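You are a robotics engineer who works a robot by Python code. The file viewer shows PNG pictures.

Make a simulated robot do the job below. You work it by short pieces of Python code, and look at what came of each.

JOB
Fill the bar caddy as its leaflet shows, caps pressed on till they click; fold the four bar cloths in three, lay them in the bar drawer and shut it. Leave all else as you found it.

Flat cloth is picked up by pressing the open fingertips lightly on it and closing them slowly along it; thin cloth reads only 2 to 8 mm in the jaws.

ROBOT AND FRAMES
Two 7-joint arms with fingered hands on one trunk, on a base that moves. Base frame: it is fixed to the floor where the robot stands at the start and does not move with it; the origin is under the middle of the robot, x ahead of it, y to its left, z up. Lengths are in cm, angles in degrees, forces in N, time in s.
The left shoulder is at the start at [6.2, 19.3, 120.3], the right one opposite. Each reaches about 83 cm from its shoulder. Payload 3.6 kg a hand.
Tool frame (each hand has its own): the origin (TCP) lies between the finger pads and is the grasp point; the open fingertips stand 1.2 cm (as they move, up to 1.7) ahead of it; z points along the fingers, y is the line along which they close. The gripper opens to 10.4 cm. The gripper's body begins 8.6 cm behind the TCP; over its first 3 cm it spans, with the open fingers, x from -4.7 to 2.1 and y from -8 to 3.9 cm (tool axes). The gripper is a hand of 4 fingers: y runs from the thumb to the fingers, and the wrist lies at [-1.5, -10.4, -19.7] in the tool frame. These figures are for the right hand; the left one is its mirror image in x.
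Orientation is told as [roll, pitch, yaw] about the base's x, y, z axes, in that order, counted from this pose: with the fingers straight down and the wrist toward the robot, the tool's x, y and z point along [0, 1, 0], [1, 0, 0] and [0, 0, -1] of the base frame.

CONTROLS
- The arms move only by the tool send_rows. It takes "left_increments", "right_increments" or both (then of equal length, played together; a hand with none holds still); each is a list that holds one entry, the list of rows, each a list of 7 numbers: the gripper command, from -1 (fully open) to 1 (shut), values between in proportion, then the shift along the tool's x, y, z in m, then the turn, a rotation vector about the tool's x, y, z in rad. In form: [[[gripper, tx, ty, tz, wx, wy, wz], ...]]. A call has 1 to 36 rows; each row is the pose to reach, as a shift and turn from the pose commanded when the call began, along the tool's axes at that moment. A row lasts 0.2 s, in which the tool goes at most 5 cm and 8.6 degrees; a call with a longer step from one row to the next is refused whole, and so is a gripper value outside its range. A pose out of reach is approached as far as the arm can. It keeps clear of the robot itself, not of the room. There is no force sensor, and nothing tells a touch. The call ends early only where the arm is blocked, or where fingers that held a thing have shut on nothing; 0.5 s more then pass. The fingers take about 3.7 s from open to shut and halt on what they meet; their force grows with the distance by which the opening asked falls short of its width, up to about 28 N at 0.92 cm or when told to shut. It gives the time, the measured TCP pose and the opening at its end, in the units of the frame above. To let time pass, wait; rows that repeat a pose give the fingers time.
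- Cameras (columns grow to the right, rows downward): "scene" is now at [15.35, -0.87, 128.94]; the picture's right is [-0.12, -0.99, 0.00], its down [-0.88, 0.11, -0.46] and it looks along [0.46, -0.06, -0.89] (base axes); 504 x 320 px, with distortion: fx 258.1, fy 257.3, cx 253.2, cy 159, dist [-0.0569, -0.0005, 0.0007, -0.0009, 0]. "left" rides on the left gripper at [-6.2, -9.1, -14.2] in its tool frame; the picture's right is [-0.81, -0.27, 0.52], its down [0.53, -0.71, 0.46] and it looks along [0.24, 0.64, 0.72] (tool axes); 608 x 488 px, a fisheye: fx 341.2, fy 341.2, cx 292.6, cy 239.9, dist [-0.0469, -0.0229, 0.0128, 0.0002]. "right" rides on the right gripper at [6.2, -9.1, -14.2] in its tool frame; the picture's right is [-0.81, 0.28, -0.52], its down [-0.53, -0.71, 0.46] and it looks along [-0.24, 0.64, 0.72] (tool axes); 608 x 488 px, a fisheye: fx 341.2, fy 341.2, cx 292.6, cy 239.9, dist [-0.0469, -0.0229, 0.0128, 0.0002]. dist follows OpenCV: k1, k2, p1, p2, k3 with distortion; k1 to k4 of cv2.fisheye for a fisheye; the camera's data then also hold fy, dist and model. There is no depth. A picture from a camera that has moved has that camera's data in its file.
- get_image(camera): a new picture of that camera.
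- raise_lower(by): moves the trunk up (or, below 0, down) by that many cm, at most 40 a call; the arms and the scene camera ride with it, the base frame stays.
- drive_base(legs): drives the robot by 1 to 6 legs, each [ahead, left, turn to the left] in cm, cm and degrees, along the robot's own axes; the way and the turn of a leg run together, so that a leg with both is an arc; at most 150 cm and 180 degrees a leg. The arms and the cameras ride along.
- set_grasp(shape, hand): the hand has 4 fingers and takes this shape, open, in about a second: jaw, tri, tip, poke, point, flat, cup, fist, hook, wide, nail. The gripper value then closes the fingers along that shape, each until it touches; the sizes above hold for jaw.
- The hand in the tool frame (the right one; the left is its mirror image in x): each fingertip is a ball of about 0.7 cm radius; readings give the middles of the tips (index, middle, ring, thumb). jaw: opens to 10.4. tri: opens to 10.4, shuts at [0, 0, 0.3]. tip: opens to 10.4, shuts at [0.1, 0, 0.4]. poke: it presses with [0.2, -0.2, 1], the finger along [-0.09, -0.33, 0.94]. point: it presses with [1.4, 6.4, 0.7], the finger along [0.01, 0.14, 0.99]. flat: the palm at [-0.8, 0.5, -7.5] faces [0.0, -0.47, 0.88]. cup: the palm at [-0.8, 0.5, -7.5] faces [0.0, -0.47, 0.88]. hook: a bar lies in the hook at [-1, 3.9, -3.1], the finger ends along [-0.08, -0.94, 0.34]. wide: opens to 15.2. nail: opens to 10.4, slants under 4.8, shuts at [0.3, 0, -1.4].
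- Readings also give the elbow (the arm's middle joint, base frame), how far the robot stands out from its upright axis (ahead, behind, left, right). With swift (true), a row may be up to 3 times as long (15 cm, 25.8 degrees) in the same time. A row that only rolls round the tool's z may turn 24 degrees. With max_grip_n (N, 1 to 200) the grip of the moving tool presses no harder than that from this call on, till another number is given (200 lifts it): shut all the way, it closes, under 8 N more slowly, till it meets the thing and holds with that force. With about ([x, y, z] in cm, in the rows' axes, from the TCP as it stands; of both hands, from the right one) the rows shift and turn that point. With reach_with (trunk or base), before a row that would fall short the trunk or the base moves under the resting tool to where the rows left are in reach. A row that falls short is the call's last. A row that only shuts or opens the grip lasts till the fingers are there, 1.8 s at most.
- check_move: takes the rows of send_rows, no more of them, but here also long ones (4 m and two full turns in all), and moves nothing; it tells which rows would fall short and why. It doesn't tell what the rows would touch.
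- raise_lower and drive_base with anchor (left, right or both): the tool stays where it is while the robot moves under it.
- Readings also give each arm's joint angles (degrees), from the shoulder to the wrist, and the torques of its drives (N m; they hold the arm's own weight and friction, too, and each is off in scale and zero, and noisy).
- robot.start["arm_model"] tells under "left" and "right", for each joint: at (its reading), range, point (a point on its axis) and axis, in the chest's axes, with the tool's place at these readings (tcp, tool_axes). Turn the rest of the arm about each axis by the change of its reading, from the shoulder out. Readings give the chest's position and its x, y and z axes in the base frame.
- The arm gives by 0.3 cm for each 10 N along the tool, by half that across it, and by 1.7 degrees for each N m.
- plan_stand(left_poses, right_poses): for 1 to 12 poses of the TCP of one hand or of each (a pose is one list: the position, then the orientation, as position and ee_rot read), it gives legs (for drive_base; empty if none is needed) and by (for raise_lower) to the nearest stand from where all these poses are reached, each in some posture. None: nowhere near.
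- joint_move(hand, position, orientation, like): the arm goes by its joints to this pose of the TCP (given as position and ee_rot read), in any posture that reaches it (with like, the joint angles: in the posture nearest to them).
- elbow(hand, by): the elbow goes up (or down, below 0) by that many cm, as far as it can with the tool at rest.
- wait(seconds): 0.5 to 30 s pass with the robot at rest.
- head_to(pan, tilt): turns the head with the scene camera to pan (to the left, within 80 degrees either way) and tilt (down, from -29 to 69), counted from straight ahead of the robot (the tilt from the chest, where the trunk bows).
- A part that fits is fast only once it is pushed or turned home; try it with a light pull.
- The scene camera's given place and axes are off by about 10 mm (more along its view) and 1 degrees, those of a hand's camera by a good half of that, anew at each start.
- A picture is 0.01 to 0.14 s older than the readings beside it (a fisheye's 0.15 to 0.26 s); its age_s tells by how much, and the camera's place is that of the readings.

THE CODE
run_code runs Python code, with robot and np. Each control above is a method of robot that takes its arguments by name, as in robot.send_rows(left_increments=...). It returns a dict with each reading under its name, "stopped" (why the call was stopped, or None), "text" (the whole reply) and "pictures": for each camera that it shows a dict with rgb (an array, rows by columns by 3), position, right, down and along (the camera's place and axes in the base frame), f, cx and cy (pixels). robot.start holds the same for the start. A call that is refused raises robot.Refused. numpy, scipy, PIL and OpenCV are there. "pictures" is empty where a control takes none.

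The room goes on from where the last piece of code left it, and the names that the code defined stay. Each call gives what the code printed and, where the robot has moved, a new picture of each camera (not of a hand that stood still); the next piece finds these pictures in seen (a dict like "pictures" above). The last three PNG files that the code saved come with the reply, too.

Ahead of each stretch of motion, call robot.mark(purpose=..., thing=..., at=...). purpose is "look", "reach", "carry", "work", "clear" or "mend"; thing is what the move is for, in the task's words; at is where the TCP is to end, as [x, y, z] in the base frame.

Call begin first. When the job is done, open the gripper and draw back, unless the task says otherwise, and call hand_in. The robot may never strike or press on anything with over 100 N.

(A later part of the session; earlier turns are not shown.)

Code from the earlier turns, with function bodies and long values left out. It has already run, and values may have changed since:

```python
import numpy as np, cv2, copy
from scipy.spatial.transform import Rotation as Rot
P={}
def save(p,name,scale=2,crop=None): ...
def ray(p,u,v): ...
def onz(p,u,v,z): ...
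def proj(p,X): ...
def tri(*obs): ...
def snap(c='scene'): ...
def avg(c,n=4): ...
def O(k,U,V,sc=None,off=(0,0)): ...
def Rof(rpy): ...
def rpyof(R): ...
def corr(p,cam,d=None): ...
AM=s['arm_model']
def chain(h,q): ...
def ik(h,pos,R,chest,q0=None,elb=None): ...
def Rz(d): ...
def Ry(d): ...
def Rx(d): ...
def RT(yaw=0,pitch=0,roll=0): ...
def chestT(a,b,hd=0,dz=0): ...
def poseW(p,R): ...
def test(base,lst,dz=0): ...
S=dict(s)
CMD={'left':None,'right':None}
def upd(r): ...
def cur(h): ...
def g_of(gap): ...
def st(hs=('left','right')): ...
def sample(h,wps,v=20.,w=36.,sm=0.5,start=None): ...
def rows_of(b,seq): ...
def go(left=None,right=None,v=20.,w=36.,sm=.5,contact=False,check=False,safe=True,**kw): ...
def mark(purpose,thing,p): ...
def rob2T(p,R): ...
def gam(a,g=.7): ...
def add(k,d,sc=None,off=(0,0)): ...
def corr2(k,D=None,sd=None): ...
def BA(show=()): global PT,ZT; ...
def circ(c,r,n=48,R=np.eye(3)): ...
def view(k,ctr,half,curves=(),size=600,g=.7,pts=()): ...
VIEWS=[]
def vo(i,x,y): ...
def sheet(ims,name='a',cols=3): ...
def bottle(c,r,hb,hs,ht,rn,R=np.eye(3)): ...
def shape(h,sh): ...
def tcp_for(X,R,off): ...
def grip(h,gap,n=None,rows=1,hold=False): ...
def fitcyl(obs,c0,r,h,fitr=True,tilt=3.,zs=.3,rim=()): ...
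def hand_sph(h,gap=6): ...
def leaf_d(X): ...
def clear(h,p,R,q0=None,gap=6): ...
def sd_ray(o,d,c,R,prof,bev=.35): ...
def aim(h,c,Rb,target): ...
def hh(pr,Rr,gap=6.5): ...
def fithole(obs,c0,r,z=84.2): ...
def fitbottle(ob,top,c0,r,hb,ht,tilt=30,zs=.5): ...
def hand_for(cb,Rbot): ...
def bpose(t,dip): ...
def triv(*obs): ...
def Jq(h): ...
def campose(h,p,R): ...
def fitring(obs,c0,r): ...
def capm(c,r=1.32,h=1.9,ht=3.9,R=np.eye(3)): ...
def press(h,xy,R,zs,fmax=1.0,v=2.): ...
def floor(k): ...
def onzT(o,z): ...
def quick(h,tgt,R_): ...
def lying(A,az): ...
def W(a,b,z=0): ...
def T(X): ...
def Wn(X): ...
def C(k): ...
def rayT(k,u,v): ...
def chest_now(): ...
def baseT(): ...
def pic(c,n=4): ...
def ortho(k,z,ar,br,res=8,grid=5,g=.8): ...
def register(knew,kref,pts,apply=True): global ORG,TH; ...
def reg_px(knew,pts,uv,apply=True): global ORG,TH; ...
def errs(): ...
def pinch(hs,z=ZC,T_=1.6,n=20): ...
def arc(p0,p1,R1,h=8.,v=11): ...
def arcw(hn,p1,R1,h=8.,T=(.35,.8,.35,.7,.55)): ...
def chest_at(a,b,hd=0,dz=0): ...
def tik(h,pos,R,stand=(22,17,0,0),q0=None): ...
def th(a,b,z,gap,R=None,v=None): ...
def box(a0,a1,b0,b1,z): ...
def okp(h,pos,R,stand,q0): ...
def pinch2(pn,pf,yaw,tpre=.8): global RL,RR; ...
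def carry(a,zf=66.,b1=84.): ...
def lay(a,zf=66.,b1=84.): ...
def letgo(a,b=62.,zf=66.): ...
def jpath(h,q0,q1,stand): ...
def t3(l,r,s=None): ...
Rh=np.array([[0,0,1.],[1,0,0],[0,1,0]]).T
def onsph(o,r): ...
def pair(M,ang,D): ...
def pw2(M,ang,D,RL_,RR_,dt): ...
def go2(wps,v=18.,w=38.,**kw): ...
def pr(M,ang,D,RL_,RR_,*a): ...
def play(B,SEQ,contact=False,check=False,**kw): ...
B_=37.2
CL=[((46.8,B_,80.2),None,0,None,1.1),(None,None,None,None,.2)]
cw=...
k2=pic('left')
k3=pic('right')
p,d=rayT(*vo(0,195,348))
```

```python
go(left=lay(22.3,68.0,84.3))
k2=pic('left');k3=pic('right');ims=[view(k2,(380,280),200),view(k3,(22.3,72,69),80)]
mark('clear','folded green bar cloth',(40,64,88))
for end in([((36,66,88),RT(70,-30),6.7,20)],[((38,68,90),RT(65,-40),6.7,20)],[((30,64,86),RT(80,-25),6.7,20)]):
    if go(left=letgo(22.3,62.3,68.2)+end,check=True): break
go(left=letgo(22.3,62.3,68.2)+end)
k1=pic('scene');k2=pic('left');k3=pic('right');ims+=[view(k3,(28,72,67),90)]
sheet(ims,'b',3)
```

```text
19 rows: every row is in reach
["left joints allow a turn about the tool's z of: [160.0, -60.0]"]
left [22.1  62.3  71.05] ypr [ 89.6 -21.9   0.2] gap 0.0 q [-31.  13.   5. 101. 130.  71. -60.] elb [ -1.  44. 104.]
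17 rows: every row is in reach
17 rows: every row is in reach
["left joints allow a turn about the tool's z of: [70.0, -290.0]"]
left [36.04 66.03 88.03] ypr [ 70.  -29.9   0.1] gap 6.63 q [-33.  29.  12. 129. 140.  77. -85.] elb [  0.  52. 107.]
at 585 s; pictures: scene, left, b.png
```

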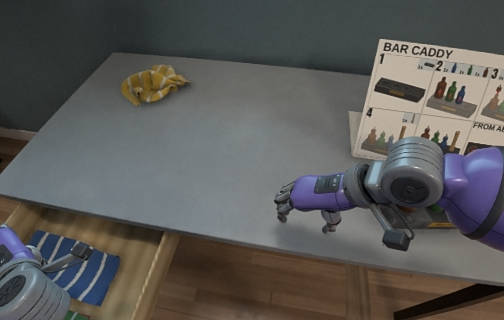

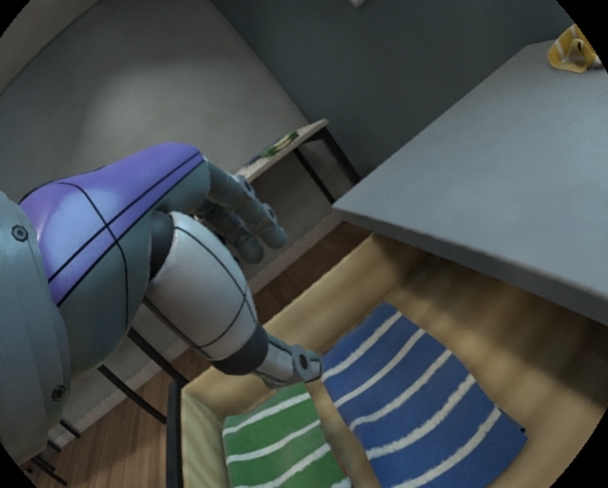

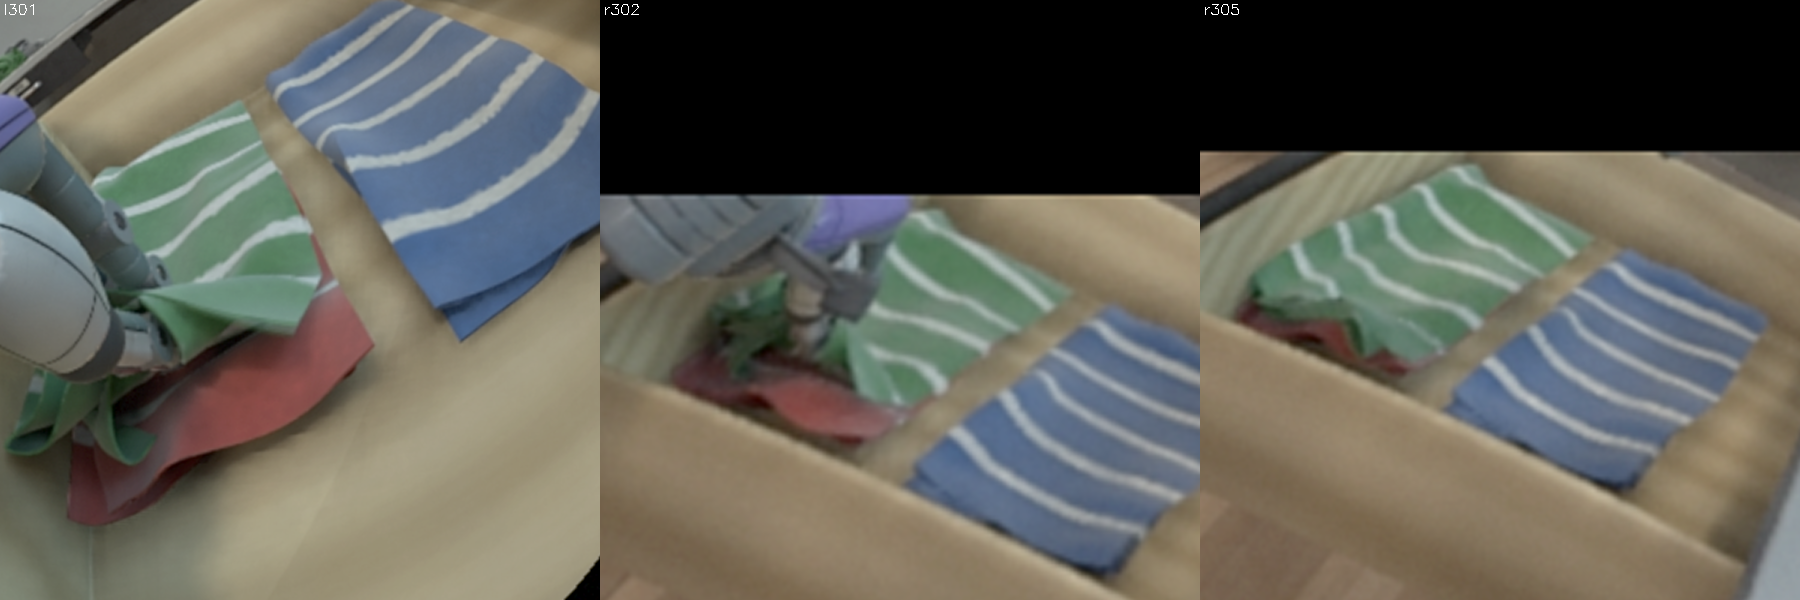

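```python
import inspect
print(st())
```

```text
left [36.04 66.03 88.03] ypr [ 70.  -29.9   0.1] gap 6.63 q [-33.  29.  12. 129. 140.  77. -85.] elb [  0.  52. 107.]
right [51.11 14.02 89.94] ypr [80.3  0.  -0.1] gap 6.82 q [ 75.  46. -87. 116.  69. -46. -12.] elb [ 39. -23. 115.]
None
at 585 s; pictures: none, as the robot has not moved
```

```python
ks=pic('scene');kl=pic('left');print(ks,kl,baseT())
save(gam(P[ks]['rgb'],.8),'s',2)
save(gam(P[kl]['rgb'],.8),'l',1.6)
save(ortho(ks,80.5,(75,118),(45,95),16),'o')
print(Rh)
```

```text
s306 l307 (array([15.18, 17.47]), np.float64(0.01979469755874419))
[[0. 1. 0.]
 [0. 0. 1.]
 [1. 0. 0.]]
at 585 s; pictures: s.png, l.png, o.png
```

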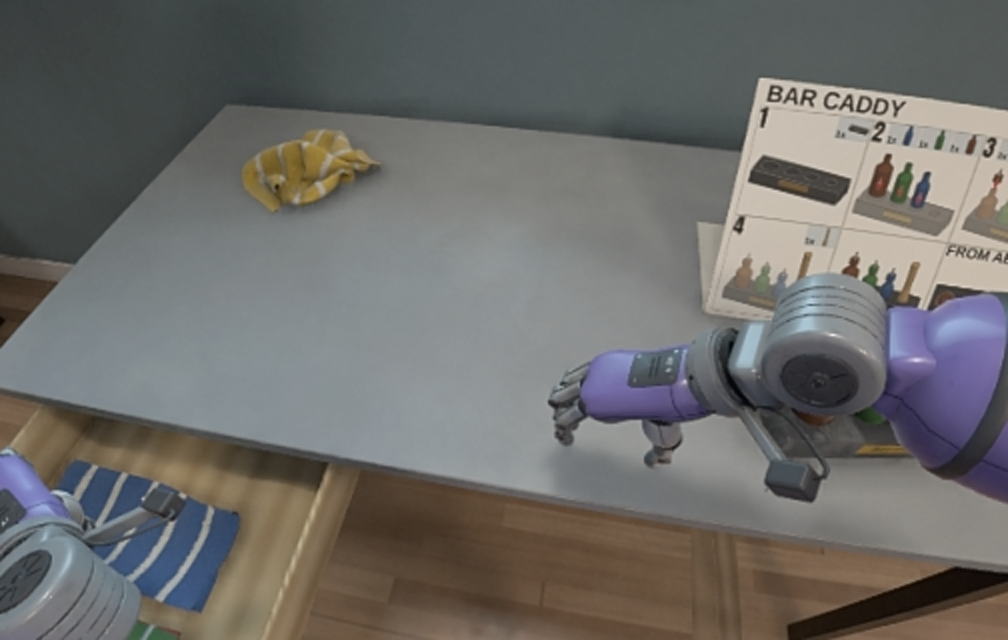

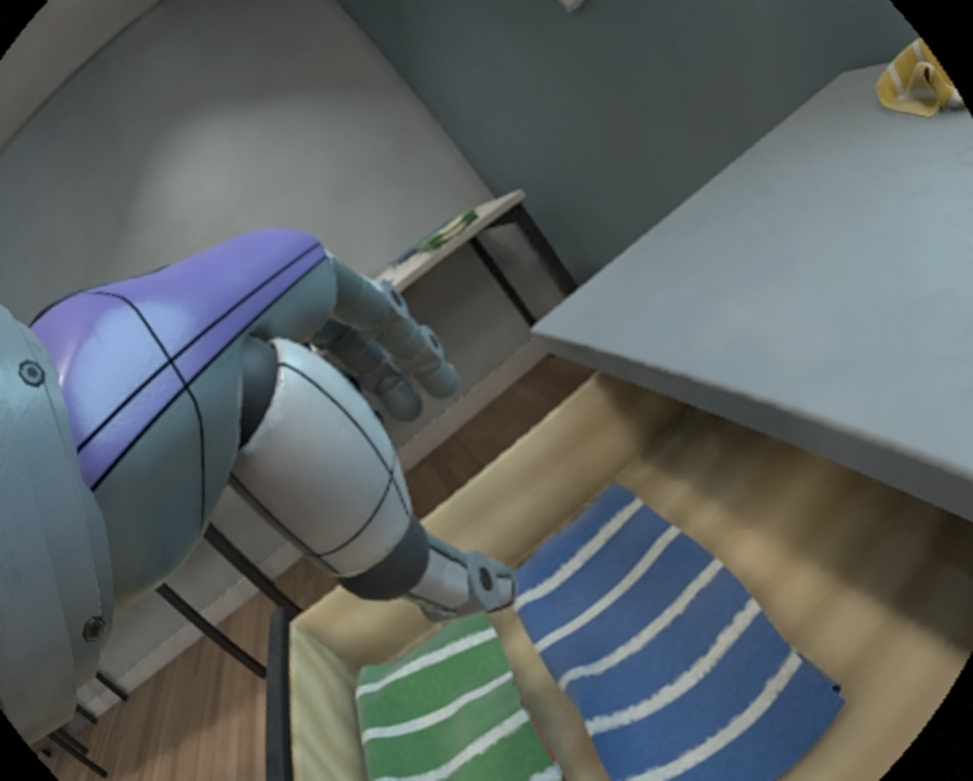

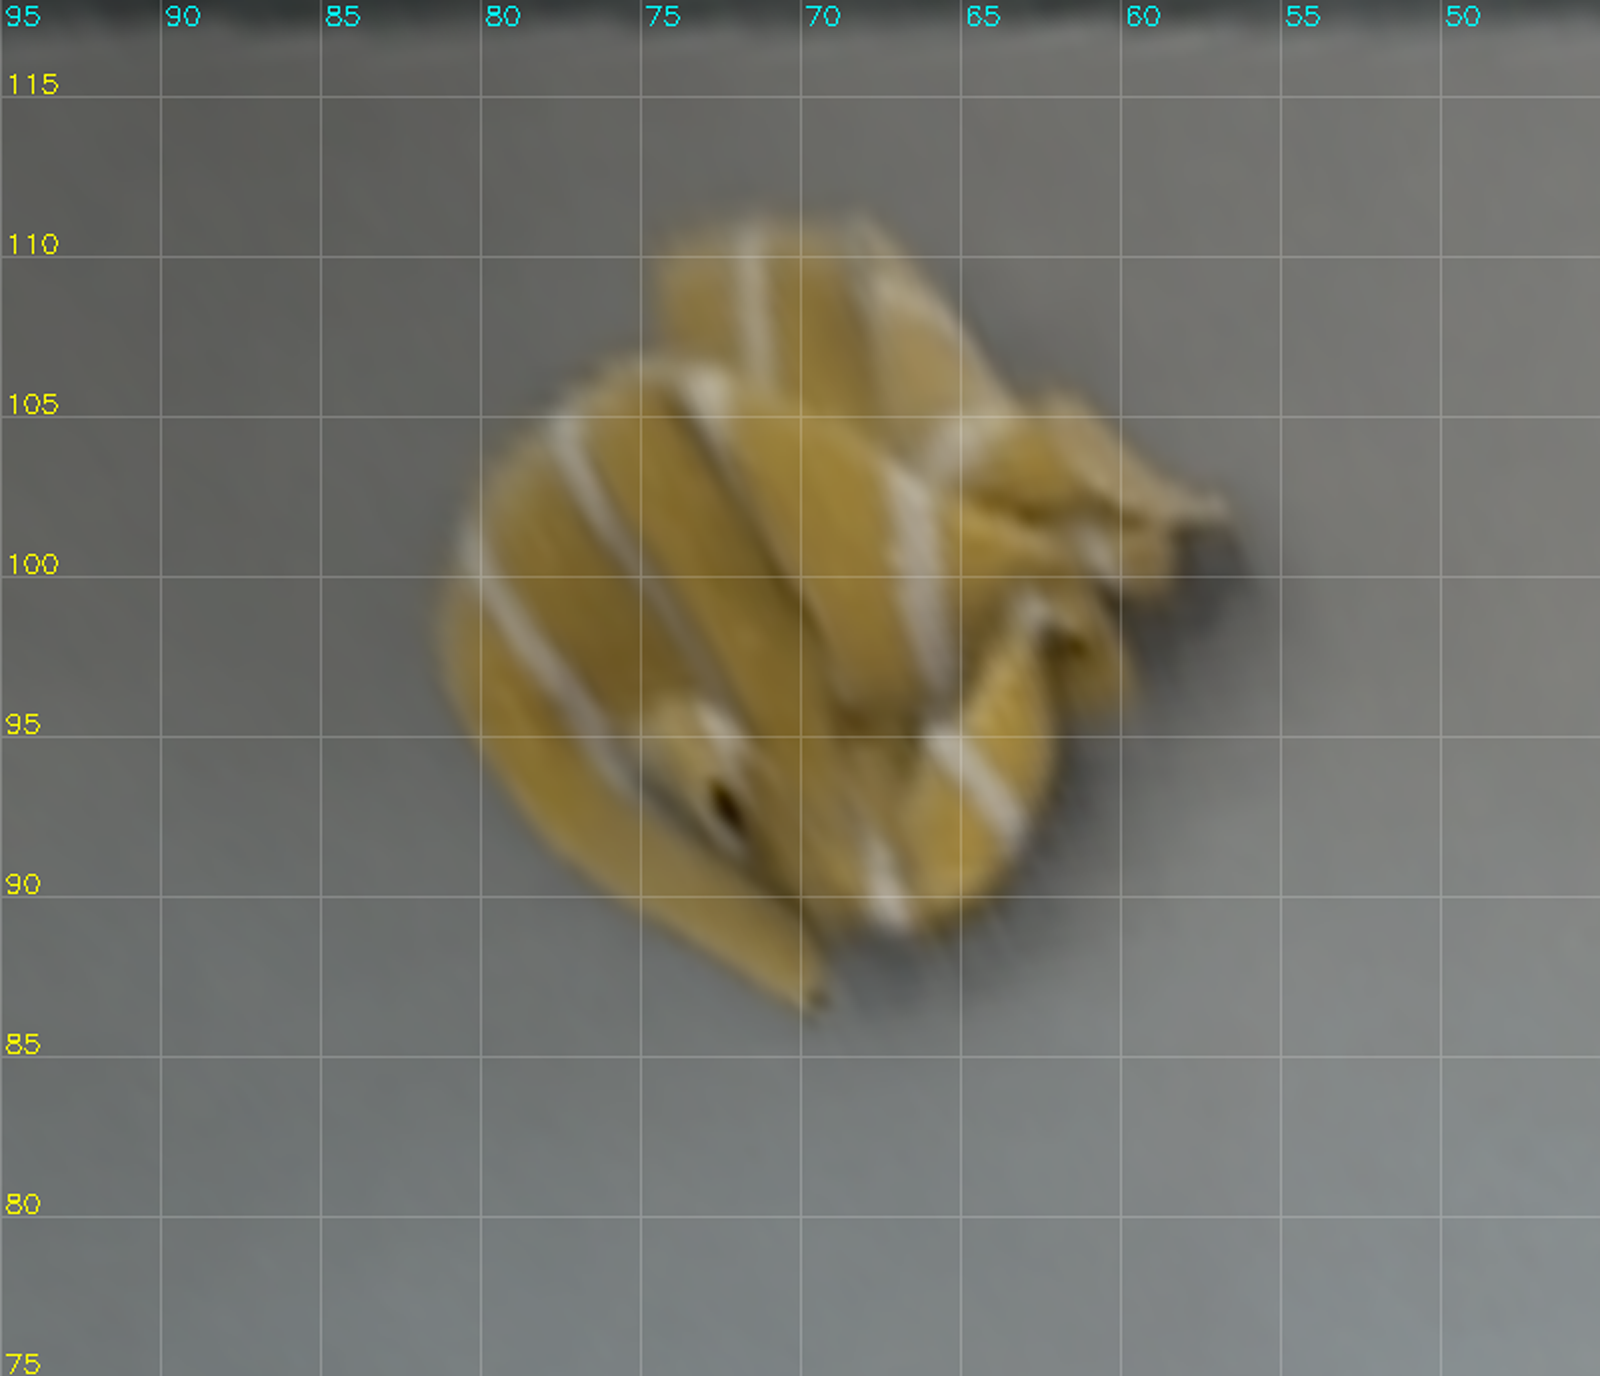

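```python
stand=(30.7,17.5,0,0)
for yaw in (-50,-30,0,20,40,60):
    for pit in (-1,-20):
        print(yaw,pit,tik('left',(88,71,81),RT(yaw,pit),stand,[40,46,-35,105,32,-42,23]))
q,e,_=ik('left',np.array((82,66,91.)),RT(25,-12),chest_at(*stand),[40,46,-35,105,32,-42,23]);print(q,e)
jpath('left',S['left_joint angles'] if 'left_joint angles' in S else None,q,stand) if 'left_joint angles' in S else print([k for k in S if 'left' in k])
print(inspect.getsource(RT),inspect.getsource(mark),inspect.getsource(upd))
```

```text
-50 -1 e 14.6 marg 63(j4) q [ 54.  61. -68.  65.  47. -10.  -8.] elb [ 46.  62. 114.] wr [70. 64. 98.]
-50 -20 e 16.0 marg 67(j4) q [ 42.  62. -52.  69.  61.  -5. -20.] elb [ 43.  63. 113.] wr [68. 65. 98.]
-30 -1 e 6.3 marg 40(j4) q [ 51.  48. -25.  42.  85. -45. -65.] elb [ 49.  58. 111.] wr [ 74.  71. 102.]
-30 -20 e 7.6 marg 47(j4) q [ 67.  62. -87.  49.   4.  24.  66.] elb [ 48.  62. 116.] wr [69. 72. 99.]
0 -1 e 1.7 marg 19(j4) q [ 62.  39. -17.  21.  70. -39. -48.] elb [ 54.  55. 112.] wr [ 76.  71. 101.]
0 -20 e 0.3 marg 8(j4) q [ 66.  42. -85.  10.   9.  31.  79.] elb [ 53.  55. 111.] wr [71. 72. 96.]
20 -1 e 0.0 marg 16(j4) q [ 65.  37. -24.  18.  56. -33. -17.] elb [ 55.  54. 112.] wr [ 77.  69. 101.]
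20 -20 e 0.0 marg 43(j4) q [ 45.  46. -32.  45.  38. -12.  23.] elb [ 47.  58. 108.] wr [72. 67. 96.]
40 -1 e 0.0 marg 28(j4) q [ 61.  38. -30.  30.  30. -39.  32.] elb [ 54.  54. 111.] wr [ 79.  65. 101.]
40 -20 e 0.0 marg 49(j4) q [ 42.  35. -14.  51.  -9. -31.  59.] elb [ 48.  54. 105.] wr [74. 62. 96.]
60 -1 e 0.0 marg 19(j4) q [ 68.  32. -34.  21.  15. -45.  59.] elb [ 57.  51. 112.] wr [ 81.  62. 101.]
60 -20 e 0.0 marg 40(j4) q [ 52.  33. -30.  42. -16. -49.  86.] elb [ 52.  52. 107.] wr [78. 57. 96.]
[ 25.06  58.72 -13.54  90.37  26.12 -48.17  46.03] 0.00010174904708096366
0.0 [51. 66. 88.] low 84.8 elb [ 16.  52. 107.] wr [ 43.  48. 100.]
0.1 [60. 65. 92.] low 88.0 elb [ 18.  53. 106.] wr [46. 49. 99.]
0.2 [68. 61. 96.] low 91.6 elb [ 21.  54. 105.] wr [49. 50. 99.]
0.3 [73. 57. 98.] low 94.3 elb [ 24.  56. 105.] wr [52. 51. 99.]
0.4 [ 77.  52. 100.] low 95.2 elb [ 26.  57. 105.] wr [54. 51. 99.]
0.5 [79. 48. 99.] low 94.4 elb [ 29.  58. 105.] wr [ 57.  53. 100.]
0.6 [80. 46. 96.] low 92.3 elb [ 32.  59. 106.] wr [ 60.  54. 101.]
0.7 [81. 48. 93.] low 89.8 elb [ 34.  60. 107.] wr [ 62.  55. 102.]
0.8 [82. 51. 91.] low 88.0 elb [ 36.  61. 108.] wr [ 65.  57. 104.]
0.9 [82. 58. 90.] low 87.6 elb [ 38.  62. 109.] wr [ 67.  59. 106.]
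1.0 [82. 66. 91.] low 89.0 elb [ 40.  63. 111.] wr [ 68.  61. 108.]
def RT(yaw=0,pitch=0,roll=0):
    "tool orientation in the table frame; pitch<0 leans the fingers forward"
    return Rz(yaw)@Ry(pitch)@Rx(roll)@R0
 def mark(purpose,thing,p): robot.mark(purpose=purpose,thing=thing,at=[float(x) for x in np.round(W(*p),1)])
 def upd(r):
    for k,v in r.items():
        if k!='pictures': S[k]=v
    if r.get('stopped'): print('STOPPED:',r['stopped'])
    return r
at 585 s; pictures: none, as the robot has not moved
```

```python
mark('reach','yellow bar cloth',(81,66,91))
upd(robot.drive_base(legs=[[15.7,0.3,0]]));CMD['left']=None;CMD['right']=None
print(baseT())
pw=poseW((81,66,91),RT(28,-15))
upd(robot.joint_move(hand='left',position=pw[:3],orientation=pw[3:],like=[25,58,-14,90,26,-48,46]));CMD['left']=None
st()
ks=pic('scene');kl=pic('left');print(ks,kl)
save(gam(P[kl]['rgb'],.8),'l',1.8)
VIEWS.clear()
sheet([view(ks,(95,70,82),45,size=900),view(kl,(92,70,82),150,size=900)],'v',2)
```

```text
(array([30.99, 17.35]), np.float64(-0.08020530244125723))
left [81.07 66.09 91.06] ypr [ 28.1 -15.1  -0.2] gap 6.64 q [ 17.  55.  -5.  96.  17. -51.  50.] elb [ 38.  62. 109.]
right [66.98 14.31 89.93] ypr [80.4  0.  -0.1] gap 6.82 q [ 75.  46. -87. 116.  69. -45. -12.] elb [ 55. -22. 115.]
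s308 l309
at 590 s; pictures: scene, right, left, l.png, v.png
```

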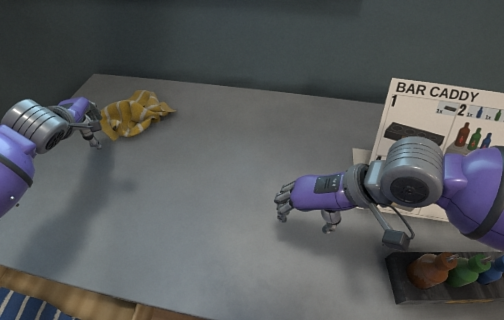

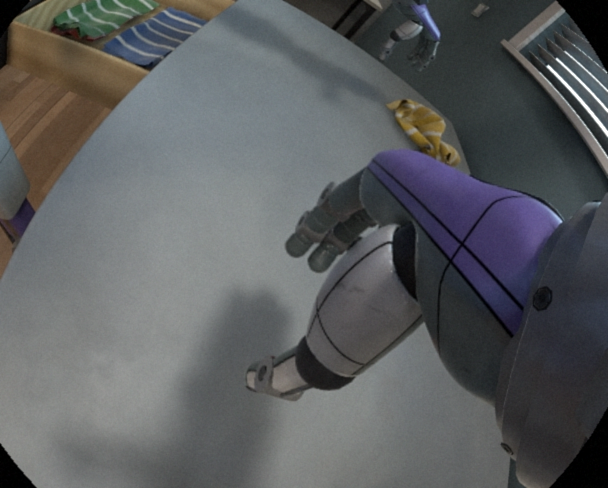

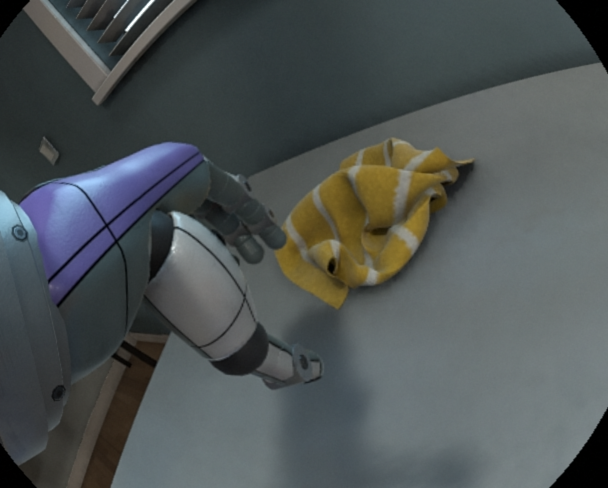

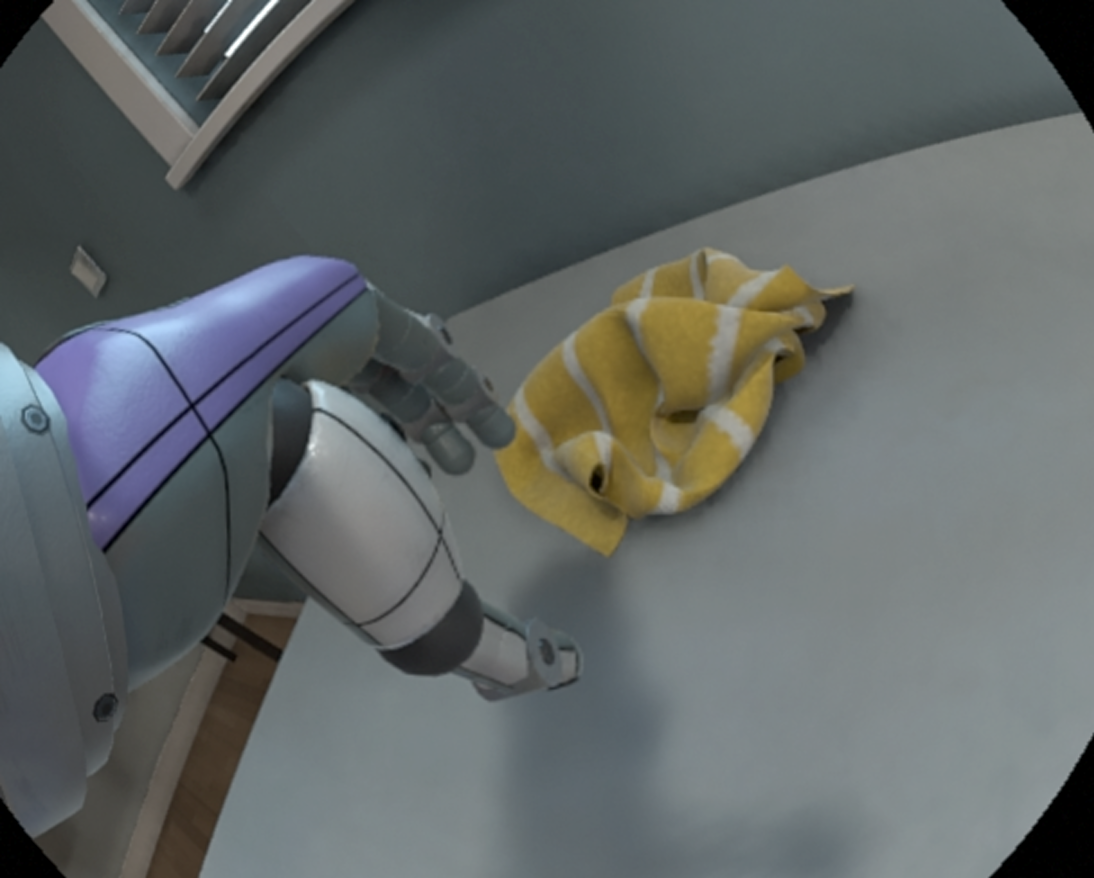

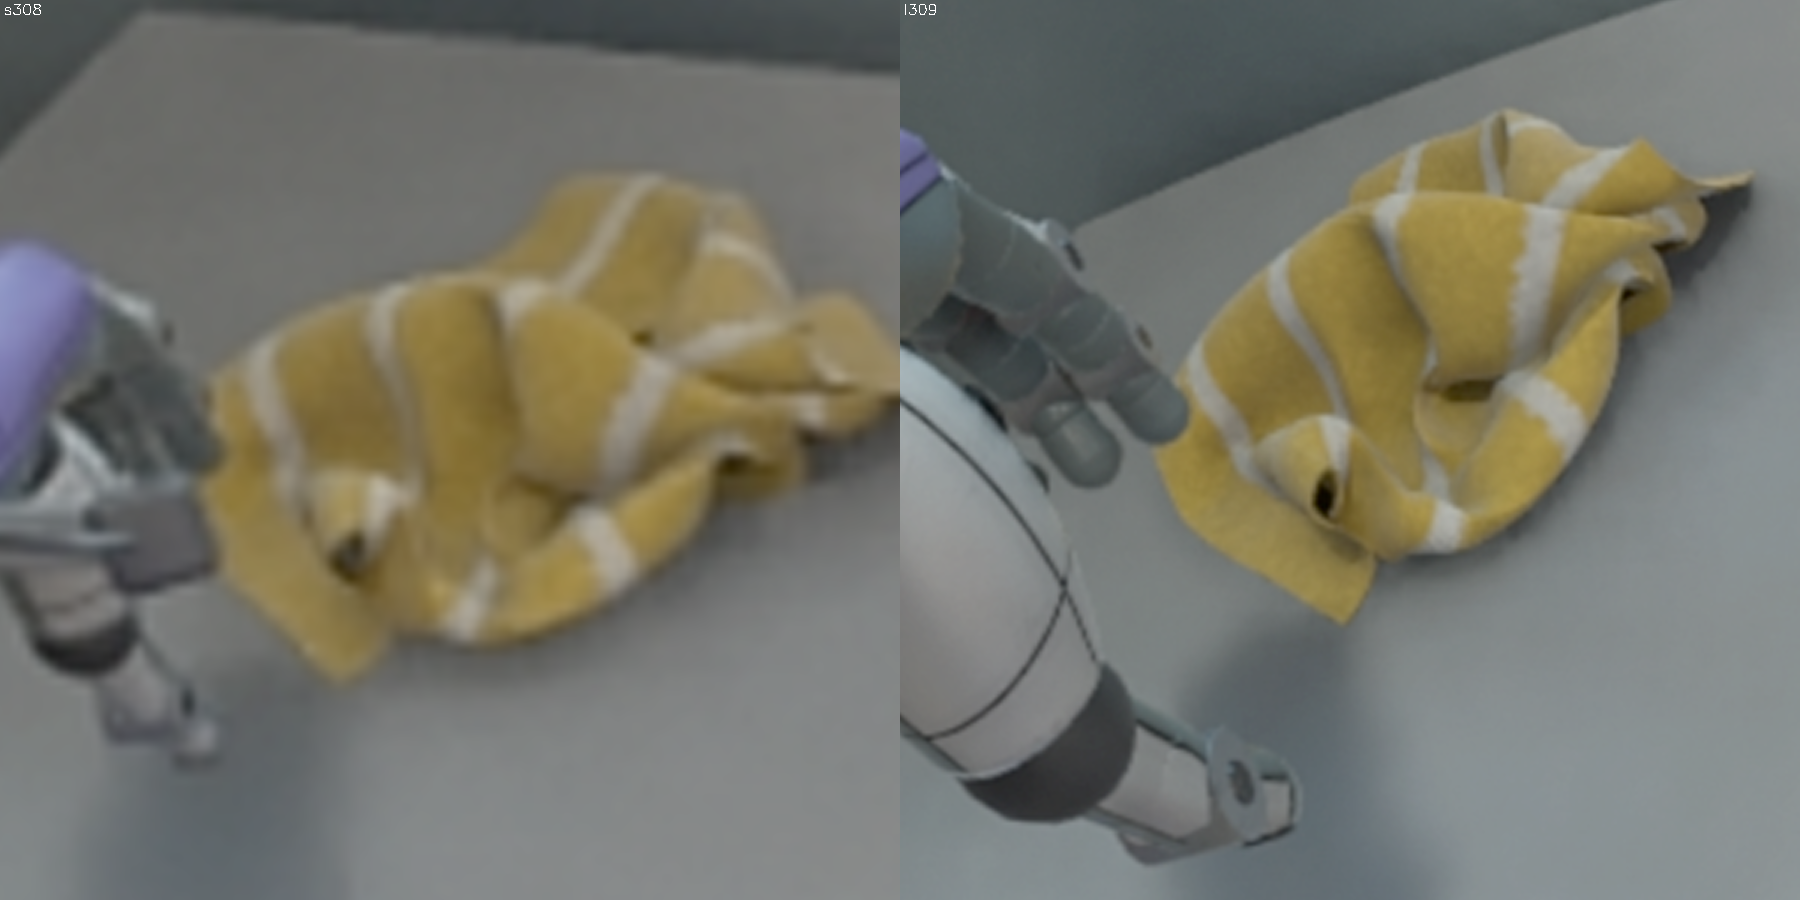

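```python
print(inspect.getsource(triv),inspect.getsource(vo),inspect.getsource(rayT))
pairs={'corner':((345,684),(446,625)),'loop':((350,556),(426,495)),'s3':((460,637),(543,552)),'s4':((622,590),(668,455)),'s5hole':((735,468),(732,292)),'c2':((790,505),(728,336)),'s1top':((263,342),(297,345)),'s4top':((660,362),(650,210)),'looptop':((375,475),(432,415))}
for n,(a,b) in pairs.items():
    try: print(n,triv([vo(0,*a),vo(1,*b)]))
    except Exception as e: print(n,e)
save(ortho(kl,80.3,(80,112),(52,88),30,grid=2),'o')
```

```text
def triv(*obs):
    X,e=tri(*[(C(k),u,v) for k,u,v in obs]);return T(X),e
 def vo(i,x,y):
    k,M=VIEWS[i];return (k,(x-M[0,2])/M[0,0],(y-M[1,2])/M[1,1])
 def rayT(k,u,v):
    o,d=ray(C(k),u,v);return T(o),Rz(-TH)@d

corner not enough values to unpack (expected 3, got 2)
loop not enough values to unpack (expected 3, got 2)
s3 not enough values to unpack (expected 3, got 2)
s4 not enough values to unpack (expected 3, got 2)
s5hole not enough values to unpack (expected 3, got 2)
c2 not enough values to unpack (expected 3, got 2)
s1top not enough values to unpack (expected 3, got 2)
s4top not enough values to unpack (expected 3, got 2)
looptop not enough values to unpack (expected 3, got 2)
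at 590 s; pictures: none, as the robot has not moved
```

```python
for n,(a,b) in pairs.items():
    print(n,triv(vo(0,*a),vo(1,*b)))
save(ortho(kl,80.3,(80,112),(52,88),30,grid=2),'o')
```

```text
corner (array([87.19, 70.4 , 79.61]), [0.06, 0.06])
loop (array([88.66, 68.99, 83.89]), [0.03, 0.03])
s3 (array([88.69, 66.91, 80.64]), [0.1, 0.1])
s4 (array([92.08, 63.57, 79.8 ]), [0.07, 0.07])
s5hole (array([95.57, 60.62, 82.22]), [0.04, 0.04])
c2 (array([99.99, 62.65, 76.23]), [0.13, 0.13])
s1top (array([96.04, 75.73, 84.64]), [0.1, 0.1])
s4top (array([95.95, 61.97, 85.77]), [0.08, 0.08])
looptop (array([90.53, 68.56, 85.2 ]), [0.12, 0.12])
at 590 s; pictures: none, as the robot has not moved
```

```python
im=ortho(kl,80.1,(82,100),(60,82),40,grid=2);print(im.shape)
save(im,'o2')
```

```text
(720, 880, 3)
at 590 s; pictures: o2.png
```

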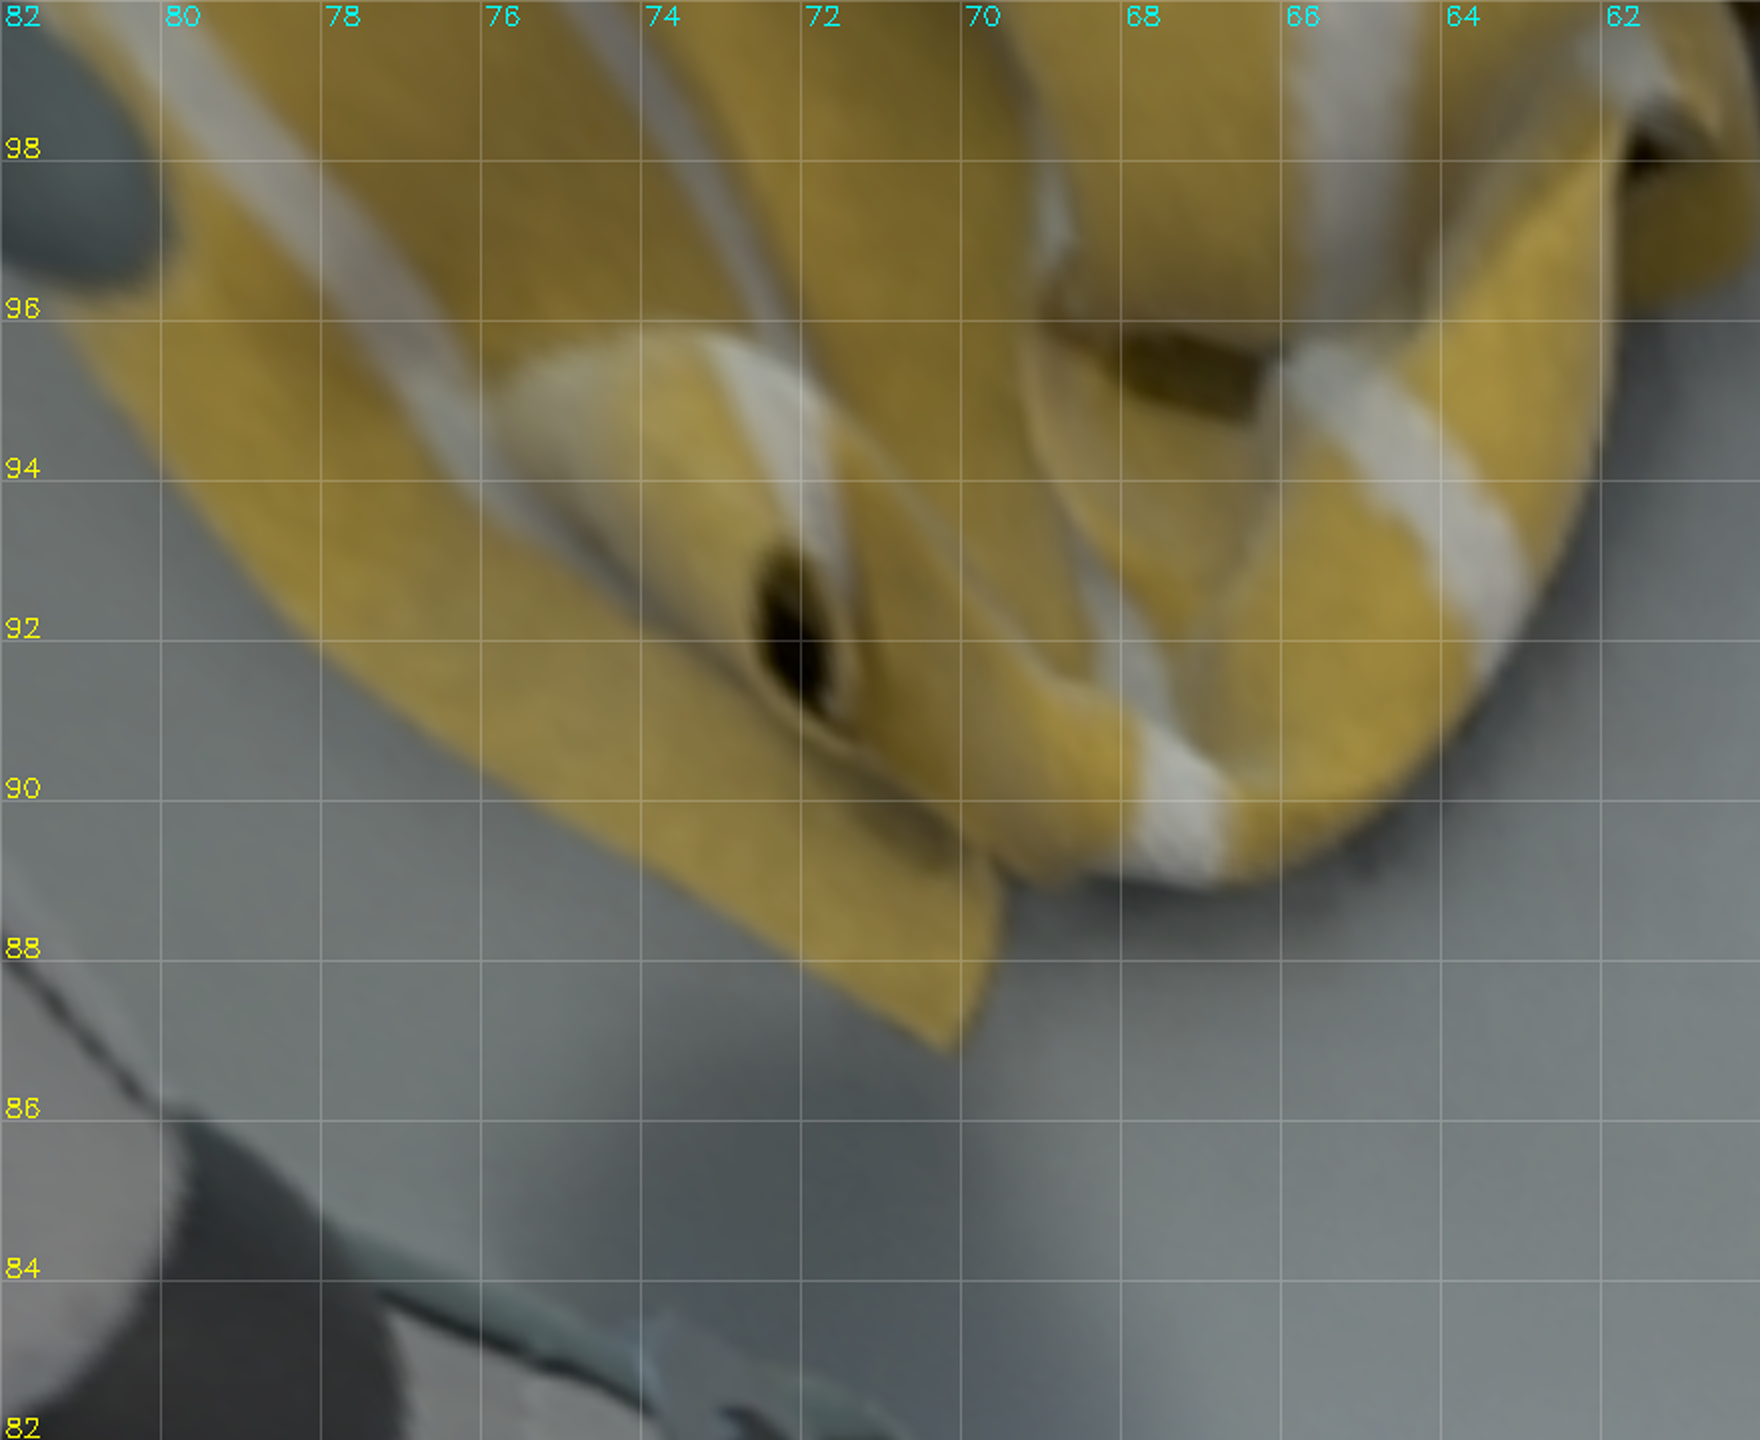

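```python
stand=(*baseT()[0],0,0);ql=S['left_joint angles'] if 'left_joint angles' in S else None
print([k for k in S if k.startswith('left')],S['left_fingertips'])
q0=[17,55,-5,96,17,-51,50]
for p,R in (((89.9,73.3,81),RT(47,-1.2)),((88,70,92),RT(42,-12)),((84,58,112),RT(25,-35)),((81,44,125),RT(8,-55)),((81,44,125),RT(8,-70))):
    print(p,tik('left',p,R,stand,q0))
for p in ((81,26,101),(81,36,101),(81,42,101)):
    for R in (Rh,Rz(-20)@Rh):
        print(p,tik('right',p,R,stand,[75,46,-87,116,69,-45,-12]))
print(go(left=[((89.9,73.3,83),RT(47,-1.2),5.2),((89.9,73.3,81),None,None)],check=True))
```

```text
['left_position', 'left_ee_rot', 'left_finger_gap', 'left_shape', 'left_fingertips', 'left_joint angles', 'left_joint torques', 'left_elbow', "left joints allow a turn about the tool's z of"] [[-0.57, 3.98, 0.41], [1.11, 3.96, 0.38], [2.76, 4.07, -0.02], [0.03, -4.11, 0.32]]
(89.9, 73.3, 81) e 1.5 marg 19(j4) q [ 65.  33. -18.  21.  14. -36.  35.] elb [ 56.  52. 112.] wr [ 80.  65. 101.]
(88, 70, 92) e 0.0 marg 57(j6) q [ 44.  44. -13.  71.  12. -58.  46.] elb [ 48.  57. 108.] wr [ 76.  62. 109.]
(84, 58, 112) e 0.0 marg 23(j4) q [ 29.  57.  -3. 121.   9. -69.  53.] elb [ 41.  62. 111.] wr [ 65.  51. 122.]
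(81, 44, 125) e 16.0 marg 10(j6) q [  84.    1.   41.   96.   17. -105.  -38.] elb [ 64.  38. 117.] wr [ 72.  58. 137.]
(81, 44, 125) e 14.9 marg 22(j2) q [ 38.  -1.  31.  96. -62.  40.  70.] elb [48. 37. 99.] wr [ 72.  52. 108.]
(81, 26, 101) e 0.0 marg 45(j2) q [ 40.  22. -47.  91. 110. -10.  13.] elb [ 48. -12. 101.] wr [ 71.   6. 100.]
(81, 26, 101) e 0.0 marg 38(j5) q [ 46.  26. -67. 100. 126.  30.   2.] elb [ 50. -14. 102.] wr [ 64.  11. 100.]
(81, 36, 101) e 0.0 marg 36(j2) q [ 51.  13. -64.  82. 107.   4.  19.] elb [ 53.  -7. 102.] wr [71. 16. 99.]
(81, 36, 101) e 0.0 marg 0(j2) q [ 17. -23. -20.  89.  43. -15.  26.] elb [37. 11. 99.] wr [64. 21. 99.]
(81, 42, 101) e 0.0 marg 26(j2) q [ 53.   3. -65.  73. 107.   5.  17.] elb [ 54.  -1. 103.] wr [71. 22. 99.]
(81, 42, 101) e 0.0 marg 0(j2) q [ 23. -23. -30.  78.  -6.  -6.  80.] elb [40. 11. 99.] wr [ 64.  27. 100.]
7 rows: left hand would fall short: row 6, 7 (row 6: the arm is stretched; short by 0.4 cm and 0.0 degrees; the last pose is in reach with the trunk moved by -10.0 cm; with reach_with the robot looks for a place from which the rows are in reach)
False
at 590 s; pictures: scene
```

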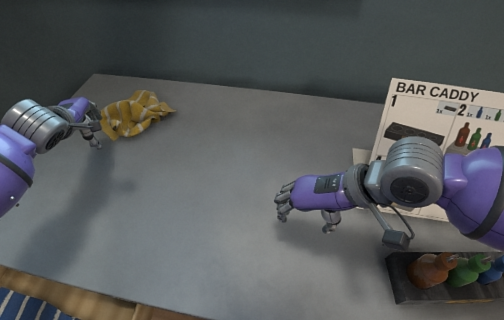

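```python
print(AM['left']['range'])
stand=(32.6,19.2,0,0)
print(tik('left',(89.9,73.3,81),RT(47,-1.2),stand,q0))
def track(h,wps,stand,q,n=4):
    from scipy.spatial.transform import Slerp
    for (p0,Ra),(p1,Rb) in zip(wps[:-1],wps[1:]):
        sl=Slerp([0,1],Rot.from_matrix([Ra,Rb]))
        for u in np.linspace(0,1,n+1)[1:]:
            p=np.array(p0)*(1-u)+np.array(p1)*u
            q,e,pts=ik(h,p,sl(u).as_matrix(),chest_at(*stand),q)
        rg=np.array(AM[h]['range']);mg=np.minimum(q-rg[:,0],rg[:,1]-q)
        print(np.round(p),f"e {e:.1f} marg {mg.min():.0f}(j{mg.argmin()+1}) q {np.round(q)} elb {np.round(pts[3])} wr {np.round(pts[5])}")
    return q
for yaw,pit in ((0,-30),(0,-50),(-20,-40),(-40,-30),(-20,-70)):
    print(yaw,pit)
    track('left',[((89.9,73.3,81),RT(47,-1.2)),((88,70,92),RT(35,-12)),((86,58,110),RT((35+yaw)/2-10,(pit-12)/2)),((85,44,123),RT(yaw,pit))],stand,np.array([60,38,-20,35,15,-40,38.]))
```

```text
[[-66.0, 170.0], [-23.0, 147.0], [-147.0, 147.0], [2.0, 144.0], [-164.0, 164.0], [-115.0, 115.0], [-172.0, 172.0]]
e 0.0 marg 25(j4) q [ 62.  33. -15.  27.  13. -41.  36.] elb [ 57.  54. 110.] wr [ 81.  66. 100.]
0 -30
[88. 70. 92.] e 0.0 marg 59(j6) q [ 38.  50. -14.  79.  19. -56.  45.] elb [ 47.  61. 109.] wr [ 75.  63. 109.]
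[ 86.  58. 110.] e 0.0 marg 32(j4) q [ 35.  66.  -8. 112.  41. -60.  36.] elb [ 43.  66. 116.] wr [ 69.  57. 125.]
[ 85.  44. 123.] e 0.0 marg 17(j4) q [ 63.  54. -19. 127.  37. -84.  40.] elb [ 52.  62. 116.] wr [ 66.  45. 135.]
0 -50
[88. 70. 92.] e 0.0 marg 59(j6) q [ 38.  50. -14.  79.  19. -56.  45.] elb [ 47.  61. 109.] wr [ 75.  63. 109.]
[ 86.  58. 110.] e 0.0 marg 28(j4) q [ 22.  66.  -1. 116.  29. -49.  44.] elb [ 40.  67. 115.] wr [ 67.  57. 122.]
[ 85.  44. 123.] e 0.0 marg 8(j4) q [ 41.  54. -10. 136.  14. -63.  47.] elb [ 47.  63. 111.] wr [ 63.  45. 128.]
-20 -40
[88. 70. 92.] e 0.0 marg 59(j6) q [ 38.  50. -14.  79.  19. -56.  45.] elb [ 47.  61. 109.] wr [ 75.  63. 109.]
[ 86.  58. 110.] e 0.0 marg 34(j4) q [ 25.  74.  -4. 110.  51. -41.  28.] elb [ 40.  68. 119.] wr [ 68.  60. 123.]
[ 85.  44. 123.] e 0.0 marg 20(j4) q [ 46.  68. -10. 124.  57. -46.  25.] elb [ 45.  67. 118.] wr [ 66.  52. 131.]
-40 -30
[88. 70. 92.] e 0.0 marg 59(j6) q [ 38.  50. -14.  79.  19. -56.  45.] elb [ 47.  61. 109.] wr [ 75.  63. 109.]
[ 86.  58. 110.] e 0.0 marg 42(j4) q [ 34.  72.  -8. 102.  73. -46.   3.] elb [ 42.  67. 118.] wr [ 70.  63. 125.]
[ 85.  44. 123.] e 0.0 marg 39(j4) q [ 61.  61. -13. 105.  91. -62. -13.] elb [ 49.  65. 118.] wr [ 71.  57. 135.]
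-20 -70
[88. 70. 92.] e 0.0 marg 59(j6) q [ 38.  50. -14.  79.  19. -56.  45.] elb [ 47.  61. 109.] wr [ 75.  63. 109.]
[ 86.  58. 110.] e 0.0 marg 31(j4) q [  7.  68.   8. 113.  28. -25.  42.] elb [ 37.  67. 116.] wr [ 65.  60. 118.]
[ 85.  44. 123.] e 0.0 marg 19(j4) q [ 19.  53.   4. 125.  20. -11.  39.] elb [ 40.  63. 109.] wr [ 65.  53. 120.]
at 590 s; pictures: none, as the robot has not moved
```

```python
mark('reach','yellow bar cloth',(89.8,73.2,81))
upd(robot.drive_base(legs=[[1.5,1.8,0]]));CMD['left']=None;CMD['right']=None
print(baseT())
R1=RT(47,-1.2)
go(left=[((89.8,73.2,84),R1,5.4,12),((89.8,73.2,82.2),None,None,8),((89.8,73.2,81.0),None,None,40,.45),(None,None,None,None,.2),(None,None,0,None,2.4)],sm=.2,contact=True,max_grip_n=20)
errs()
ks=pic('scene');kl=pic('left');VIEWS.clear()
sheet([view(ks,(92,70,82),45,size=900),view(kl,(90,73,81),130,size=900)],'v',2)
```

```text
(array([32.9 , 19.26]), np.float64(-0.08020530244125723))
23 rows: every row is in reach
["left joints allow a turn about the tool's z of: [20.0, -20.0]"]
left [89.89 73.25 81.11] ypr [46.7 -1.5 -0.1] gap 0.59 q [ 59.  34. -18.  32.  14. -43.  39.] elb [ 56.  55. 110.]
left err [0.09 0.05 0.11] tq [5.37, -0.12, 0.08] gap 0.59 [[-0.44, 1.09, 0.37], [1.02, 0.51, 0.05], [2.79, 0.65, -0.02], [-0.06, -0.27, -0.02]]
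at 598 s; pictures: scene, right, left, v.png
```

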